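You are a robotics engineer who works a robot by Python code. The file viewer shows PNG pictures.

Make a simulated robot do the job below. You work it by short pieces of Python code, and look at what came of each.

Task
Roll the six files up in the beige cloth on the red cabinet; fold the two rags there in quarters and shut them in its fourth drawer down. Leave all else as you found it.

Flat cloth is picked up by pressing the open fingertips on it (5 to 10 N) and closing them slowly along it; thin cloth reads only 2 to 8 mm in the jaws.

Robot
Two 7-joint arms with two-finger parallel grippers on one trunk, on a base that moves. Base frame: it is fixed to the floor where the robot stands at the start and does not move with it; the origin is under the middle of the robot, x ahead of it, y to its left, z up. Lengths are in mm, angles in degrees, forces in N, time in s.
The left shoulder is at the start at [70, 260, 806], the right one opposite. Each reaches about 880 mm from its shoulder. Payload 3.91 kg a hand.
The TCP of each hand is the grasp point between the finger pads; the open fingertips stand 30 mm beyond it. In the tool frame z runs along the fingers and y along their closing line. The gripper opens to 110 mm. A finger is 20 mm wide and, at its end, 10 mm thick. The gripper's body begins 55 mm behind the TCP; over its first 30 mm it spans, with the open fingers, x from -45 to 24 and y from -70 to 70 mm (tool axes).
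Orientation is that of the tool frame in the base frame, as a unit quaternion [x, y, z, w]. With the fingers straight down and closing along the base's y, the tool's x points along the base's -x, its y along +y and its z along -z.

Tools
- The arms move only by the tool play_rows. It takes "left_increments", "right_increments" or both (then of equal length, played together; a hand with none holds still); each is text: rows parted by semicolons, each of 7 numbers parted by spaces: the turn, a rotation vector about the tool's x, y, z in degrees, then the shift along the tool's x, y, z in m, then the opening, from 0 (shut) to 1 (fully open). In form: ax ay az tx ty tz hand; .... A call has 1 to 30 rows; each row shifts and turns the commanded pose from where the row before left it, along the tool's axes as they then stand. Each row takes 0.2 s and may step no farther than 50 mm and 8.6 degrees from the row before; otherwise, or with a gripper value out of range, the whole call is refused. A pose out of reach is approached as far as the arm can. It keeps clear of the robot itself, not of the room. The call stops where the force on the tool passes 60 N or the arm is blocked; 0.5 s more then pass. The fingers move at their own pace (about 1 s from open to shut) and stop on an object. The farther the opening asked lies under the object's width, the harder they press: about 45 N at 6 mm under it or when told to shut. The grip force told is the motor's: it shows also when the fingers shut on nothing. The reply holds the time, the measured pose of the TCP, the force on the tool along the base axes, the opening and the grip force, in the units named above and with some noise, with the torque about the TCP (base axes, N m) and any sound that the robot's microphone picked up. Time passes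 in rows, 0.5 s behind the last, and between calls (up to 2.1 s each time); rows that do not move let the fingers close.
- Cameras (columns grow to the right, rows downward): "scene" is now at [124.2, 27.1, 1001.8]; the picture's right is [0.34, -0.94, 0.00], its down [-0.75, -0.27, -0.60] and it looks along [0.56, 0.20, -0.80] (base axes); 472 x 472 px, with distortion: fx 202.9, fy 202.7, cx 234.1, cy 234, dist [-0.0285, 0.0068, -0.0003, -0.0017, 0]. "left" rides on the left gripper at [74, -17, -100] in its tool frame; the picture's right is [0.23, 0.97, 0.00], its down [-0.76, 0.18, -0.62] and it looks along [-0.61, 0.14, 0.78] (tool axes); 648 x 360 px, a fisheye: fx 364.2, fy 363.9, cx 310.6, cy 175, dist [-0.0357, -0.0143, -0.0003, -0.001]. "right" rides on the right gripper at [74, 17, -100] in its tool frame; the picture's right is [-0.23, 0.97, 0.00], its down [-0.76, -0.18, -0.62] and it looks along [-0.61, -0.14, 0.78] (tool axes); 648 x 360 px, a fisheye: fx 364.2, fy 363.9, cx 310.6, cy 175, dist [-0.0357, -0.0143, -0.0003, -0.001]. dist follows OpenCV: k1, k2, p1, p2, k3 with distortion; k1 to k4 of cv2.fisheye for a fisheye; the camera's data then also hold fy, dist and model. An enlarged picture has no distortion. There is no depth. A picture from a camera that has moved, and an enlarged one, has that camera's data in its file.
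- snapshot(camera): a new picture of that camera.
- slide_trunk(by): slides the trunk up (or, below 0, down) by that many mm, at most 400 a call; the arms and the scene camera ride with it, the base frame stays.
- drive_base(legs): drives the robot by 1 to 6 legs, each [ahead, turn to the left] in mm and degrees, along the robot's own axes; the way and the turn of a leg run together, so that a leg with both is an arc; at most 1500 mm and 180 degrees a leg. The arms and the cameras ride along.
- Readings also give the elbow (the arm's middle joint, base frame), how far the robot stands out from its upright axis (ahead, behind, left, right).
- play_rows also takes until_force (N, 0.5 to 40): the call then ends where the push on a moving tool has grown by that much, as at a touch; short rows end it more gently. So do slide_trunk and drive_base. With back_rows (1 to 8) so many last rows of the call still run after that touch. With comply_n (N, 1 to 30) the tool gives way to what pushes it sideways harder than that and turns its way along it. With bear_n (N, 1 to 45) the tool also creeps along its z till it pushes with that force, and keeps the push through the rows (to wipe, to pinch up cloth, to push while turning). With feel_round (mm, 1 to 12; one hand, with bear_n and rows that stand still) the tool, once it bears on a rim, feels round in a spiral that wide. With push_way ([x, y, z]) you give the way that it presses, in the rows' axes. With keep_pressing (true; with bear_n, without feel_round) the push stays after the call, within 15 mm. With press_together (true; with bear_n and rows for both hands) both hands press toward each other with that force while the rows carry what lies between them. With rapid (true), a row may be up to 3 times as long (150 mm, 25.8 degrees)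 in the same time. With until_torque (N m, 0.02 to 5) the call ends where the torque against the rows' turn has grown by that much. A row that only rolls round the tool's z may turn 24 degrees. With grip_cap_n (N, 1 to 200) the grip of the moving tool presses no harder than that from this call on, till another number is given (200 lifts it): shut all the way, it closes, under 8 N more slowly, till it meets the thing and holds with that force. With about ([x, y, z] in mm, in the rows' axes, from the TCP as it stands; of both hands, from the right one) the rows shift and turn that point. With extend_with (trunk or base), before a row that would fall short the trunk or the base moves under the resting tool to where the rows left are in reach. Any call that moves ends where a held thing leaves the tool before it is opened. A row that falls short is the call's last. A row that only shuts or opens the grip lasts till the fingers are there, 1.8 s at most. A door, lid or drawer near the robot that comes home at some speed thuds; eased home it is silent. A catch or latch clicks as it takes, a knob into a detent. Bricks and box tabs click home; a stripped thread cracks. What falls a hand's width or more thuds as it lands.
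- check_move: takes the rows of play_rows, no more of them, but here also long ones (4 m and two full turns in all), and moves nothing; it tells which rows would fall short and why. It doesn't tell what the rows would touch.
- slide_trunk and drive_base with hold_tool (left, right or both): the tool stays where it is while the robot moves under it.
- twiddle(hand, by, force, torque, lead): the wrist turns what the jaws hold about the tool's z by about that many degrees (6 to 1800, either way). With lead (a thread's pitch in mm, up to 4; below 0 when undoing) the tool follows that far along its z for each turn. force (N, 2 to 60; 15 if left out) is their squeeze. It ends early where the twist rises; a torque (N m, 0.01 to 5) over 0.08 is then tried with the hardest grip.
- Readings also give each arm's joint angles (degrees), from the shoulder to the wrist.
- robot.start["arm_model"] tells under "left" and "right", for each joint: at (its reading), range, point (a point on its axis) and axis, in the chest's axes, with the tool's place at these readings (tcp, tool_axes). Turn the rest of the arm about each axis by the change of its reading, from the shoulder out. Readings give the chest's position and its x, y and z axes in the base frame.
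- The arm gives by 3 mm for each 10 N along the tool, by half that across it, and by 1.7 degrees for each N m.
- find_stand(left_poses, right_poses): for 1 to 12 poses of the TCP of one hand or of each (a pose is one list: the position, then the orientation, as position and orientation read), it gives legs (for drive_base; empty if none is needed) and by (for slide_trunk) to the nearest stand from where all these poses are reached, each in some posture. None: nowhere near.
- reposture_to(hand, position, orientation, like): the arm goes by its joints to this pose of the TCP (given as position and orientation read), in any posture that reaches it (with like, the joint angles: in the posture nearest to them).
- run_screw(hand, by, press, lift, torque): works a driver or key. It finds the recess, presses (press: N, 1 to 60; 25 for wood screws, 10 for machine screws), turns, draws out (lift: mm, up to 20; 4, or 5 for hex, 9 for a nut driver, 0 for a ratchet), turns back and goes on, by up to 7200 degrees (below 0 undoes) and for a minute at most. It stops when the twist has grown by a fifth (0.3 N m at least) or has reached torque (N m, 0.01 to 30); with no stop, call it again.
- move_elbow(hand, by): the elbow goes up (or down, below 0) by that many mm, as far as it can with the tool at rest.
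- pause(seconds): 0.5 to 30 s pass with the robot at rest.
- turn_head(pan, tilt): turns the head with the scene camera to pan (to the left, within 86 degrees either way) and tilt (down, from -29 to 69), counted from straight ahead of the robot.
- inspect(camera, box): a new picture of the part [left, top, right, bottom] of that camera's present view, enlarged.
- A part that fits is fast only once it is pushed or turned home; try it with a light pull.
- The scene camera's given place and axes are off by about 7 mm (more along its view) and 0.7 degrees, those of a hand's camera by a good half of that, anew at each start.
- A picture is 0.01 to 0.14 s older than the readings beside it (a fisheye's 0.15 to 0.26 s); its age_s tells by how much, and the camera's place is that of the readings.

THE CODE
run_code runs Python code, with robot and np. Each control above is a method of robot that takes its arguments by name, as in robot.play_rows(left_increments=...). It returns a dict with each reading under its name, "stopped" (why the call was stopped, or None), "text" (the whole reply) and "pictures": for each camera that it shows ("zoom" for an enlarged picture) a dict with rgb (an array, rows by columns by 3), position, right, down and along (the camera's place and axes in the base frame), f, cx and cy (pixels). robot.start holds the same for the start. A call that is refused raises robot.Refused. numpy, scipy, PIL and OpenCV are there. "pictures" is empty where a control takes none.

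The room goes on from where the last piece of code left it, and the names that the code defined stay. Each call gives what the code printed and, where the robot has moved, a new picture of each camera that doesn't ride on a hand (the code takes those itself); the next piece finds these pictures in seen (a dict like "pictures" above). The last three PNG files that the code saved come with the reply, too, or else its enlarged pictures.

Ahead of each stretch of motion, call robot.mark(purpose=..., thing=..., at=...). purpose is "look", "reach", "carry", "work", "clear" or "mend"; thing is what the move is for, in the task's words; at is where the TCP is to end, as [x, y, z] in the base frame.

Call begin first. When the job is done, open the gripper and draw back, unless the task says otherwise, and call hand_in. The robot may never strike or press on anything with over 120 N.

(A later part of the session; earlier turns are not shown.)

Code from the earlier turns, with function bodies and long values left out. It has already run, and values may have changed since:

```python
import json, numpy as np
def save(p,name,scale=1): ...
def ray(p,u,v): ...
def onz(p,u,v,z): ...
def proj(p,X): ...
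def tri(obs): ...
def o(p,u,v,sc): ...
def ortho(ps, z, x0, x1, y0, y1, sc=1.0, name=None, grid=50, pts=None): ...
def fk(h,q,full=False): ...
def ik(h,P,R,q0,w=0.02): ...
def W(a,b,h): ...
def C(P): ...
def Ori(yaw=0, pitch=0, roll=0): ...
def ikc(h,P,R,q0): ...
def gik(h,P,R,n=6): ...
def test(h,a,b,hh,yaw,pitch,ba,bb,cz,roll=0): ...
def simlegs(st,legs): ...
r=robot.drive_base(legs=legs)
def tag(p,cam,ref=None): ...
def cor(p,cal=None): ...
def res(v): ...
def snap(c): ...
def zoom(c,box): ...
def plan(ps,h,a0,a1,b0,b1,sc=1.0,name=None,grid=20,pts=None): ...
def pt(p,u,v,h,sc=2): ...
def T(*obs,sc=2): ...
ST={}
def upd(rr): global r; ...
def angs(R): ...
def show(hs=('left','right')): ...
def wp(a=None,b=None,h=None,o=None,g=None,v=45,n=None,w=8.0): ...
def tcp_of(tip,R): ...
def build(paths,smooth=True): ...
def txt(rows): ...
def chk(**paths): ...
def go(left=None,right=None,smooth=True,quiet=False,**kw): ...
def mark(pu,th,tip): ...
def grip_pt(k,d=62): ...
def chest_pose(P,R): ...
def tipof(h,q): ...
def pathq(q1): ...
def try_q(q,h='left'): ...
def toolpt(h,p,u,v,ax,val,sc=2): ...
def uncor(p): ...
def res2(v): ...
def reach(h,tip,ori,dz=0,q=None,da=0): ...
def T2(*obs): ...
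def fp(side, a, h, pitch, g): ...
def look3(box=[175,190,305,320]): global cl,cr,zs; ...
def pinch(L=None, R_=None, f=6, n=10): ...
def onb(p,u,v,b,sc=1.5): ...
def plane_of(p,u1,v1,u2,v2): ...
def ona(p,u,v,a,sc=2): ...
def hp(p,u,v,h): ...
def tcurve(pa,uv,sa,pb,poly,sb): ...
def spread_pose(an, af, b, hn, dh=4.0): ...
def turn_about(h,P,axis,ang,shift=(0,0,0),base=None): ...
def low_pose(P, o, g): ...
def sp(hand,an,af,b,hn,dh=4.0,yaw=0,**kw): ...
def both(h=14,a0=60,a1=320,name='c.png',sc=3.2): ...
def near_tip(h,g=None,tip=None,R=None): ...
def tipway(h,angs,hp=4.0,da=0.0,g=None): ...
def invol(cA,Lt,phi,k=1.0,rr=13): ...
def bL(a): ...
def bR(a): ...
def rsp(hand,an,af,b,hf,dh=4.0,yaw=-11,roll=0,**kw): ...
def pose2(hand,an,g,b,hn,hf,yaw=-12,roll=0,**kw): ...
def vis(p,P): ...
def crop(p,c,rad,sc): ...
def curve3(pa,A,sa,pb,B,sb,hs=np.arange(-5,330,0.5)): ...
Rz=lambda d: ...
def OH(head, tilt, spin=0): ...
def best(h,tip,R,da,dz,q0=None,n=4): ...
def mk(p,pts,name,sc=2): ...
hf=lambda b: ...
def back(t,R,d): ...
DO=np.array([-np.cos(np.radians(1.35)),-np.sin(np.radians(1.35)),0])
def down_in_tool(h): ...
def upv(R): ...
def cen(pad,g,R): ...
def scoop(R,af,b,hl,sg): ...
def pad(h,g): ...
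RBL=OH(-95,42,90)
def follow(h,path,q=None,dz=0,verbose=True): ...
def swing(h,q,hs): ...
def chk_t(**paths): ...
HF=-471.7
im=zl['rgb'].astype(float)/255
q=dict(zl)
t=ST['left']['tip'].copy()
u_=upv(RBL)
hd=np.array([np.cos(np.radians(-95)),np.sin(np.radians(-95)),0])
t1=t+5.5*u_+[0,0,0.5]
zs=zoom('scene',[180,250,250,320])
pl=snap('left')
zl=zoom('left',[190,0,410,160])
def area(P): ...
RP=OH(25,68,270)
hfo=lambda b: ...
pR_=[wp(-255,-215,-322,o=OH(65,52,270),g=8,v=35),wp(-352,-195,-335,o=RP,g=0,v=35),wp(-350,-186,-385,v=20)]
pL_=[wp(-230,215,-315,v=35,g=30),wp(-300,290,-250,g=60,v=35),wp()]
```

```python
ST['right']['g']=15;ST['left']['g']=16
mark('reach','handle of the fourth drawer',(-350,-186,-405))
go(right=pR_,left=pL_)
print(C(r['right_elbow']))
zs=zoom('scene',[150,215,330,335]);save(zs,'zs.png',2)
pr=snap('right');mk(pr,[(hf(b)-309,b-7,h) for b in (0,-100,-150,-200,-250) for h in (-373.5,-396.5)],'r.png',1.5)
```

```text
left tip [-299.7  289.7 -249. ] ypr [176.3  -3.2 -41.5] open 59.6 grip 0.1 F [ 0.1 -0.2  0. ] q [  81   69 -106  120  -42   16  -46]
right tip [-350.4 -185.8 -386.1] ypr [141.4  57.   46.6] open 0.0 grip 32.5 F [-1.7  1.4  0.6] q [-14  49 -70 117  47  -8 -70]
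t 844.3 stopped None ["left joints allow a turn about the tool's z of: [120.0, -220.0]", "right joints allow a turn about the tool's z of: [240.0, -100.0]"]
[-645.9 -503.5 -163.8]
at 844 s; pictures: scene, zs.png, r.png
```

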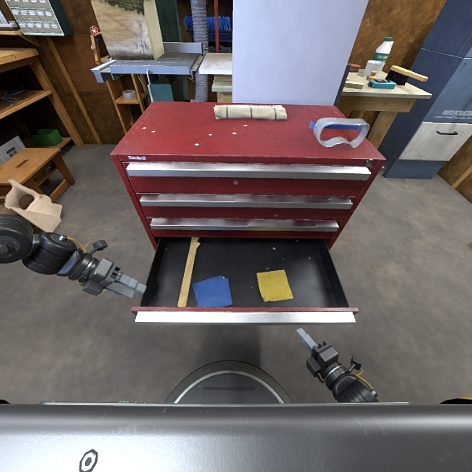

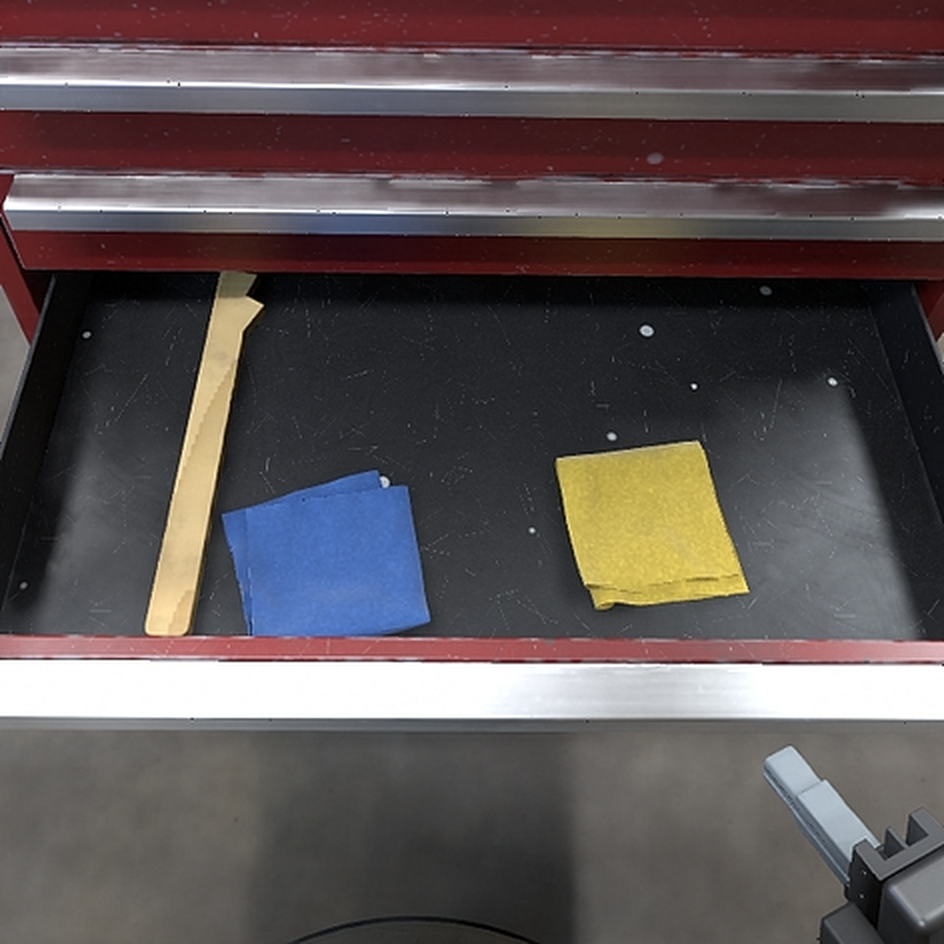

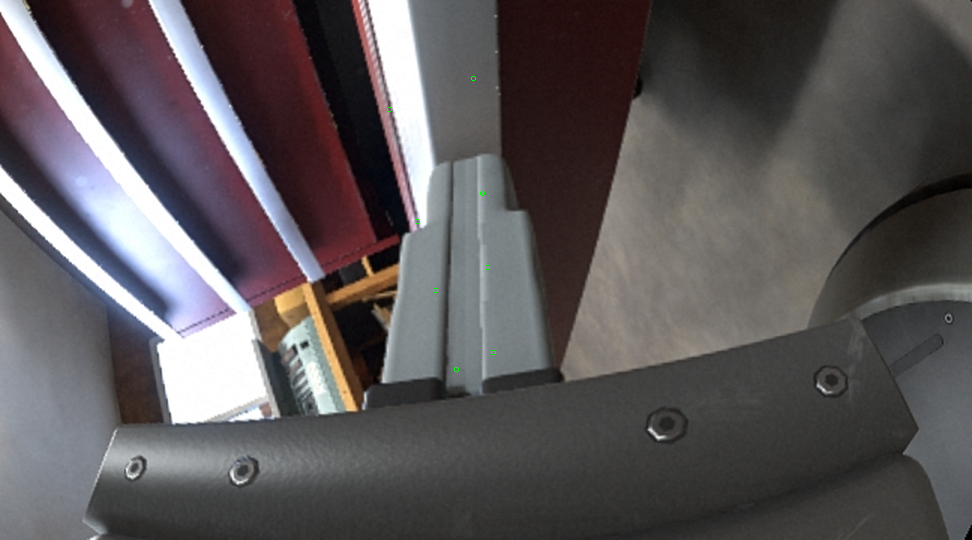

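```python
print(C(pr['position']))
for a_ in (-333,-325,-315,-345):
    print(a_,[ona(pr,u,v,a_,1.5) for u,v in ((412,0),(431,150),(497,0),(501,150))])
print('scene',[ona(zs,u,v,-333,2) for u,v in ((780,719),(780,731))],[pt(zs,780,719,-373.5)])
print(pr.get('age_s'),r['robot x, y, heading'],r['chest position'])
```

```text
[-428.7 -302.4 -355.3]
-333 [array([-333. , -236.6, -383.7]), array([-333. , -186. , -382.4]), array([-333. , -229.6, -403.9]), array([-333. , -173.7, -404.3])]
-325 [array([-325. , -231.1, -386.1]), array([-325. , -176.2, -384.7]), array([-325. , -223.5, -407.9]), array([-325. , -162.9, -408.4])]
-315 [array([-315. , -224.2, -389.1]), array([-315. , -164.1, -387.5]), array([-315. , -215.9, -413. ]), array([-315. , -149.5, -413.5])]
-345 [array([-345. , -244.9, -380.2]), array([-345. , -200.6, -379. ]), array([-345. , -238.7, -397.8]), array([-345. , -189.8, -398.1])]
scene [array([-333. , -184.6, -367.2]), array([-333. , -190.7, -390.4])] [array([-331.1, -186.7, -373.5])]
0.241 [-145.3, 154.9, 7.1] [-144.8, 158.7, 984.2]
at 844 s; pictures: none, as the robot has not moved
```

```python
pr=snap('right');mk(pr,[(hf(b)-309,b-7,h) for b in (0,-100,-150,-200,-250) for h in (-373.5,-396.5)],'r.png',1.5)
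```

```text
at 844 s; pictures: r.png
```

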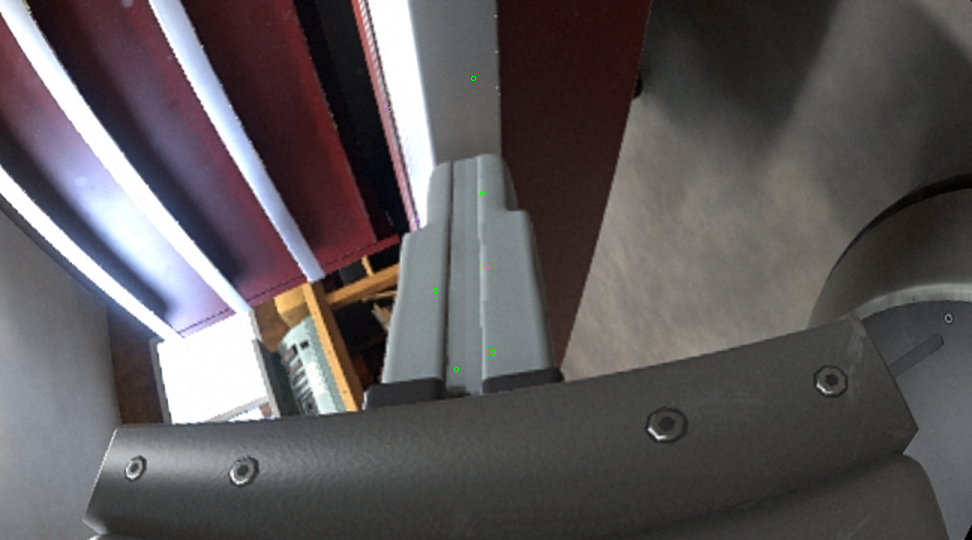

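```python
ST['right']['g']=0
mark('work','shut the fourth drawer',(-30,-178,-405))
S0=np.array([-350,-186,-387.5])
go(right=[wp(*(S0-30*DO),o=RP,v=6)],until_force=15)
pr=snap('right');t=ST['right']['tip'];mk(pr,[(hf(b)+t[0]+6+24.5,b-7,h) for b in (0,-100,-150,-200,-250) for h in (-373.5,-396.5)],'r.png',1.5)
```

```text
right tip [-319.8 -186.4 -386.6] ypr [141.   57.4  45.7] open 0.0 grip 32.1 F [-3.9  1.3  2.3] q [-11  49 -68 116  44 -11 -68]
t 846.0 stopped None ["right joints allow a turn about the tool's z of: [240.0, -100.0]"]
at 846 s; pictures: scene, r.png
```

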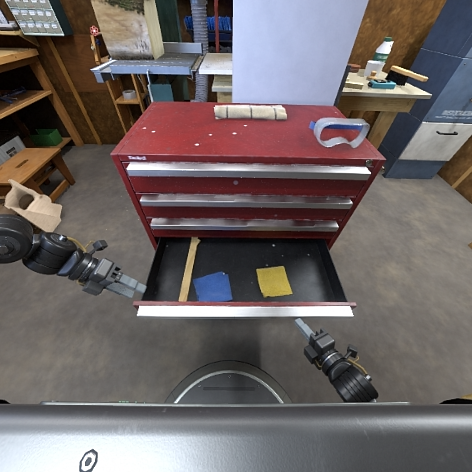

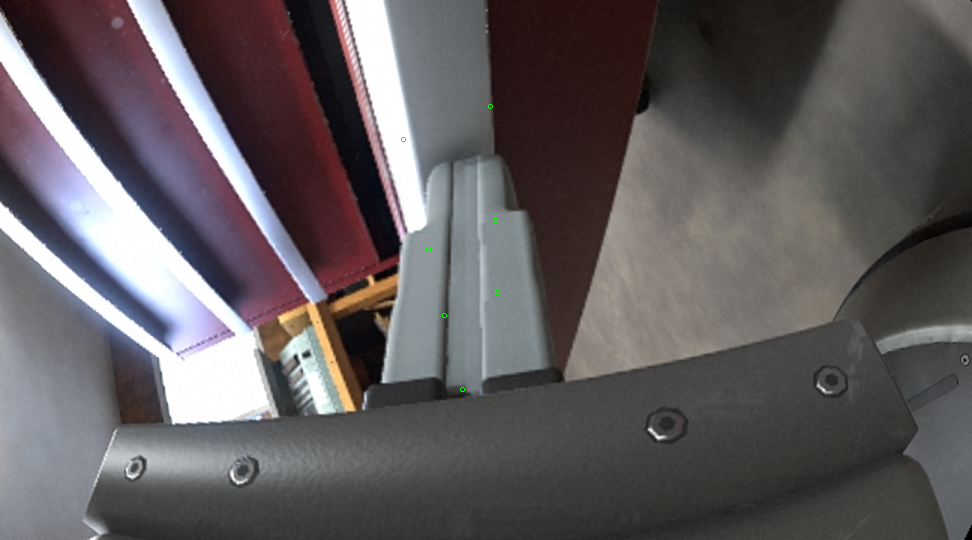

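```python
ST['right']['g']=0
S1=np.array([t[0],t[1],-387.0])
pth=[wp(*(S1-12*DO),o=RP,v=12),wp(*(S1-232*DO),v=20),wp(*(S1-252*DO),v=10)]
tx=chk_t(right=pth+[wp(*(S1-300*DO))]);print(tx)
if 'every row' in tx:
    go(right=pth,smooth=False)
    if not r['stopped']:
        t2=ST['right']['tip'].copy();t2[2]=-387
        go(right=[wp(*(t2-26*DO),v=5),wp(*(t2-48*DO),v=2)],smooth=False,until_force=12)
print(r['text'][-400:])
zs=zoom('scene',[130,150,350,280]);save(zs,'zs.png',2)
pr=snap('right');save(pr,'r.png',1.5)
```

```text
every row is in reach
right tip [ -67.4 -179.4 -387. ] ypr [141.   57.3  46.2] open 0.0 grip 32.3 F [-2.2  1.7  0. ] q [ 21  40 -63  90  16 -15 -44]
t 849.3 stopped None ["right joints allow a turn about the tool's z of: [270.0, -160.0]"]
right tip [ -30.  -178.2 -387.7] ypr [140.9  57.1  46. ] open 0.0 grip 31.7 F [-4.4  0.2 -0.6] q [ 25  37 -62  83  11 -13 -42]
t 853.0 stopped stopped in row 16 (right hand): the force on the tool changed by as much as was asked; the commanded pose now lies on the row's line, as far along as the tool got ["right joints allow a turn about the tool's z of: [270.0, -170.0]", 'heard: click', "stopped in row 16 (right hand): the force on the tool changed by as much as was asked; the commanded pose now lies on the row's line, as far along as the tool got"]
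 x, y, heading: [-145.1, 154.9, 7.1]
stands out: [640.0, 280.0, 680.0, 550.0]
chest position: [-144.8, 158.7, 984.6]
chest axes: [[0.9923, 0.1242, 0.0], [-0.1242, 0.9923, 0.0001], [0.0, 0.0, 1.0]]
head pan, tilt: [0.0, 50.1]
heard: click
stopped in row 16 (right hand): the force on the tool changed by as much as was asked; the commanded pose now lies on the row's line, as far along as the tool got
at 853 s; pictures: scene, zs.png, r.png
```

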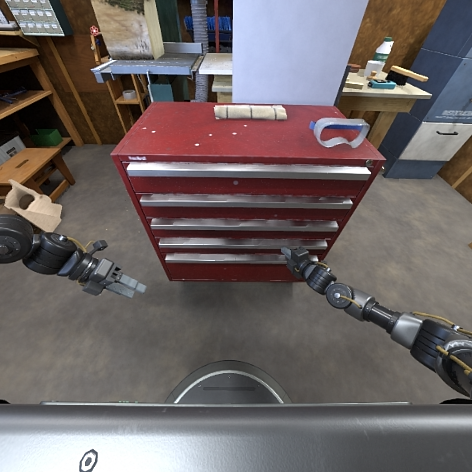

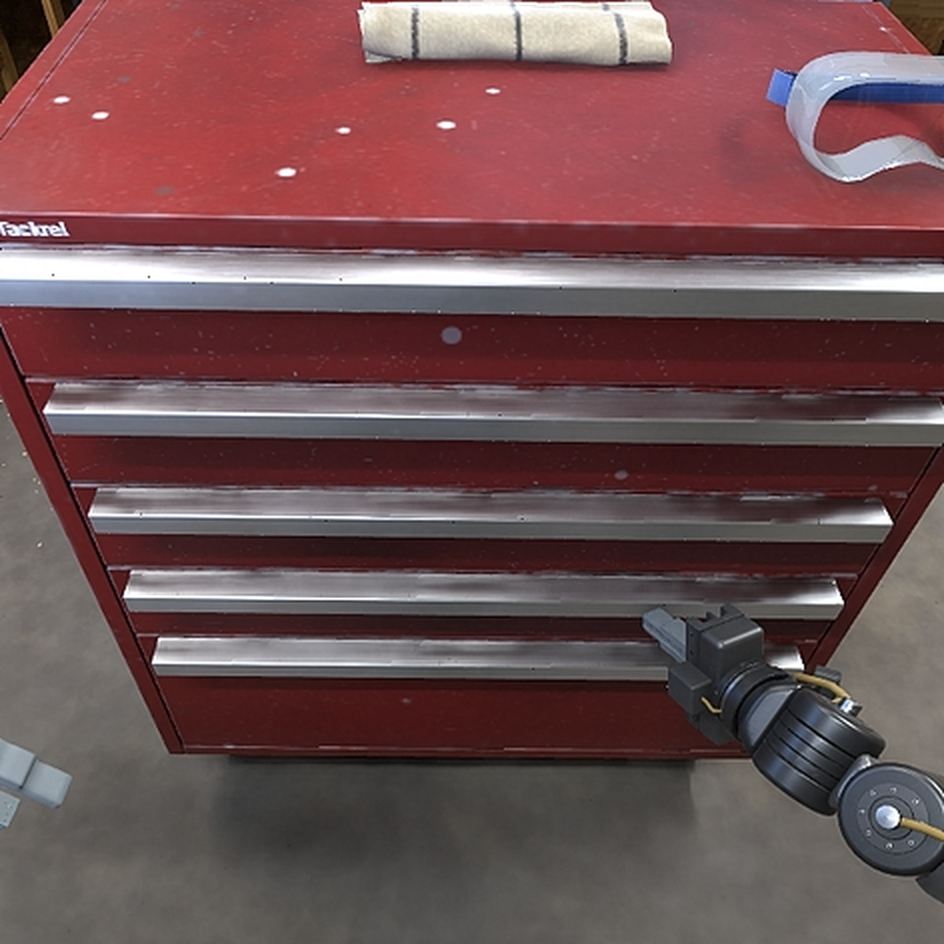

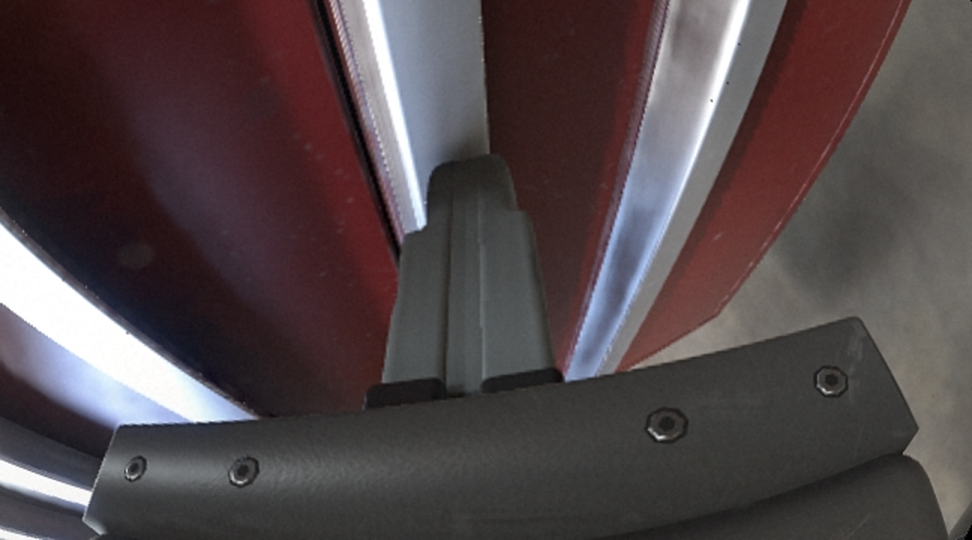

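```python
ST['right']['g']=0
mark('clear','fourth drawer',(-260,-260,-320))
go(right=[wp(-70,-190,-380,v=20),wp(-260,-260,-300,g=70,v=40)])
show()
z1=zoom('scene',[105,130,255,290]);z2=zoom('scene',[235,100,395,280])
pts=[(hf(b),b,h) for b in (337,150,0,-150,-363) for h in (-27,-50,-373.5,-396.5)]
mk(z1,pts,'z1.png');mk(z2,pts,'z2.png')
zr=zoom('scene',[200,85,305,135]);save(zr,'zr.png',2)
```

```text
right tip [-260.  -260.7 -299.7] ypr [141.6  57.1  46.5] open 70.0 grip 0.1 F [-1.4  1.6  0.6] q [ -4  66 -63 126  37 -17 -54]
t 855.2 stopped None ["right joints allow a turn about the tool's z of: [220.0, -110.0]"]
left tip [-299.7  289.7 -249.2] ypr [176.3  -3.2 -41.5] open 59.6 grip 0.1 F [ 0.2 -0.1 -0.3] q [  81   69 -106  120  -42   16  -46]
right tip [-260.  -260.7 -299.7] ypr [141.6  57.1  46.5] open 70.0 grip 0.1 F [-1.4  1.6  0.6] q [ -4  66 -63 126  37 -17 -54]
t 855.2 stopped None ["right joints allow a turn about the tool's z of: [220.0, -110.0]"]
at 855 s; pictures: scene, z1.png, z2.png, zr.png
```

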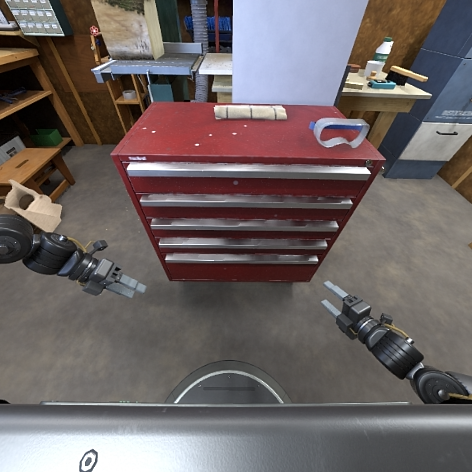

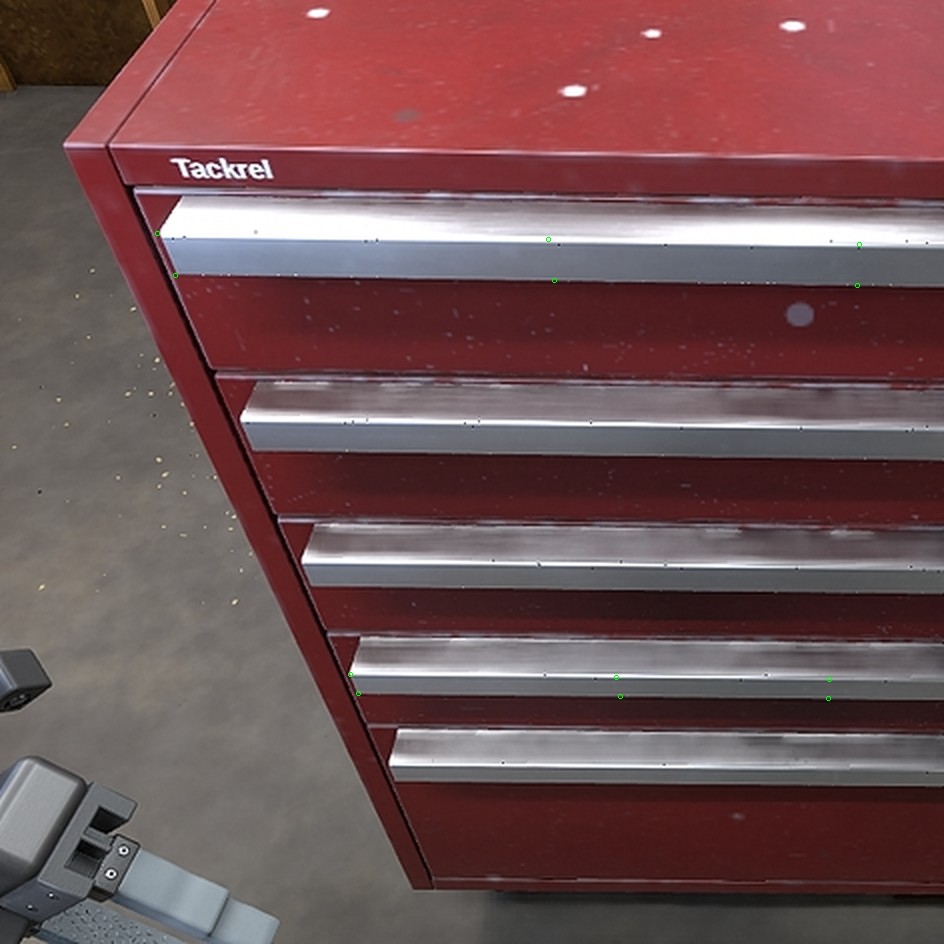

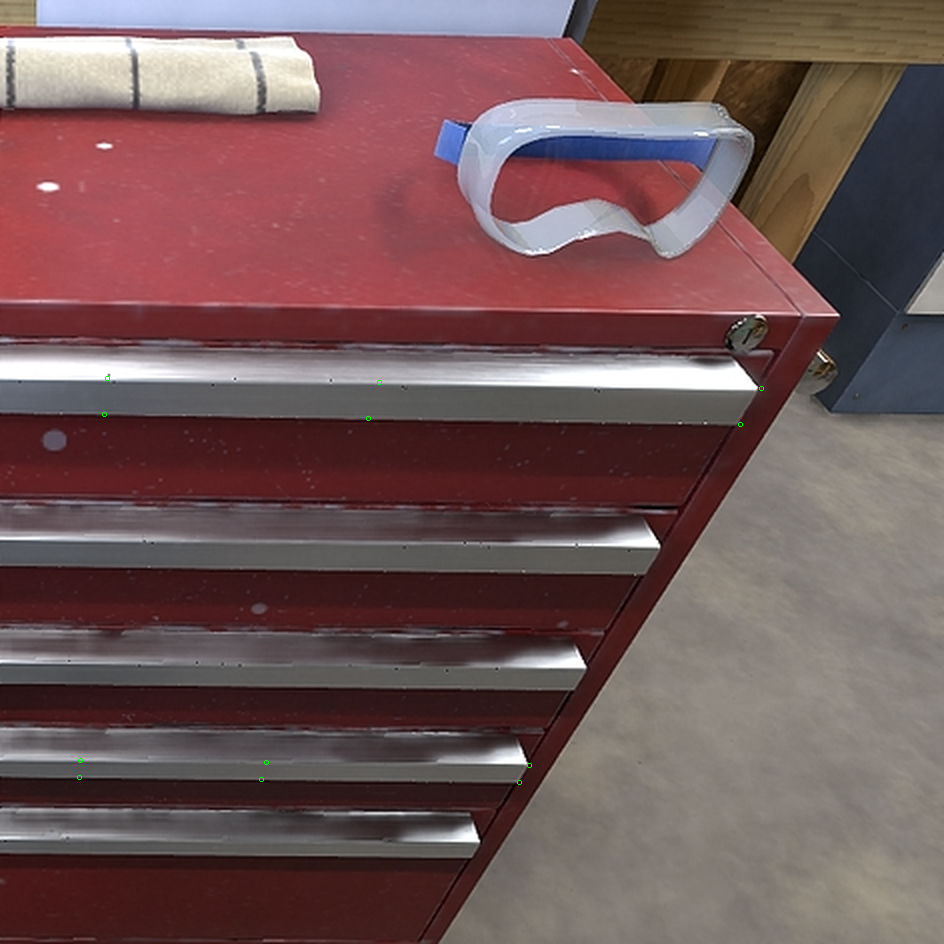

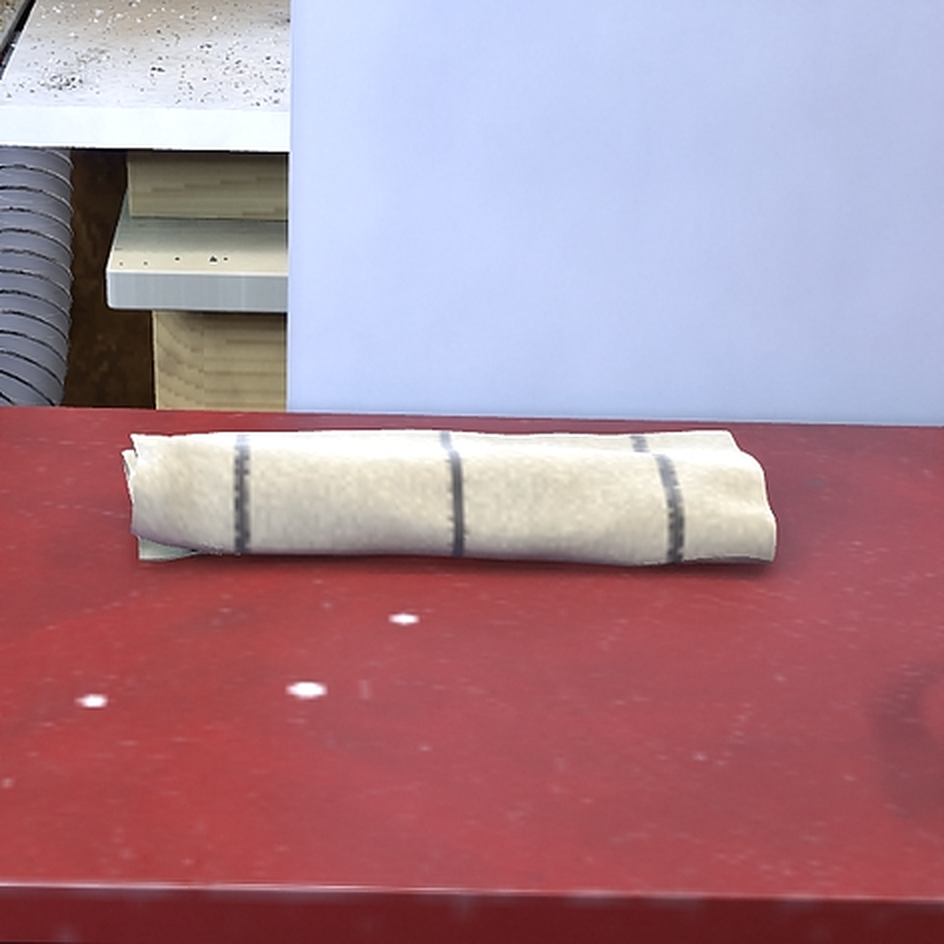

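Request:
hand_in()

```text
Handed in.
```

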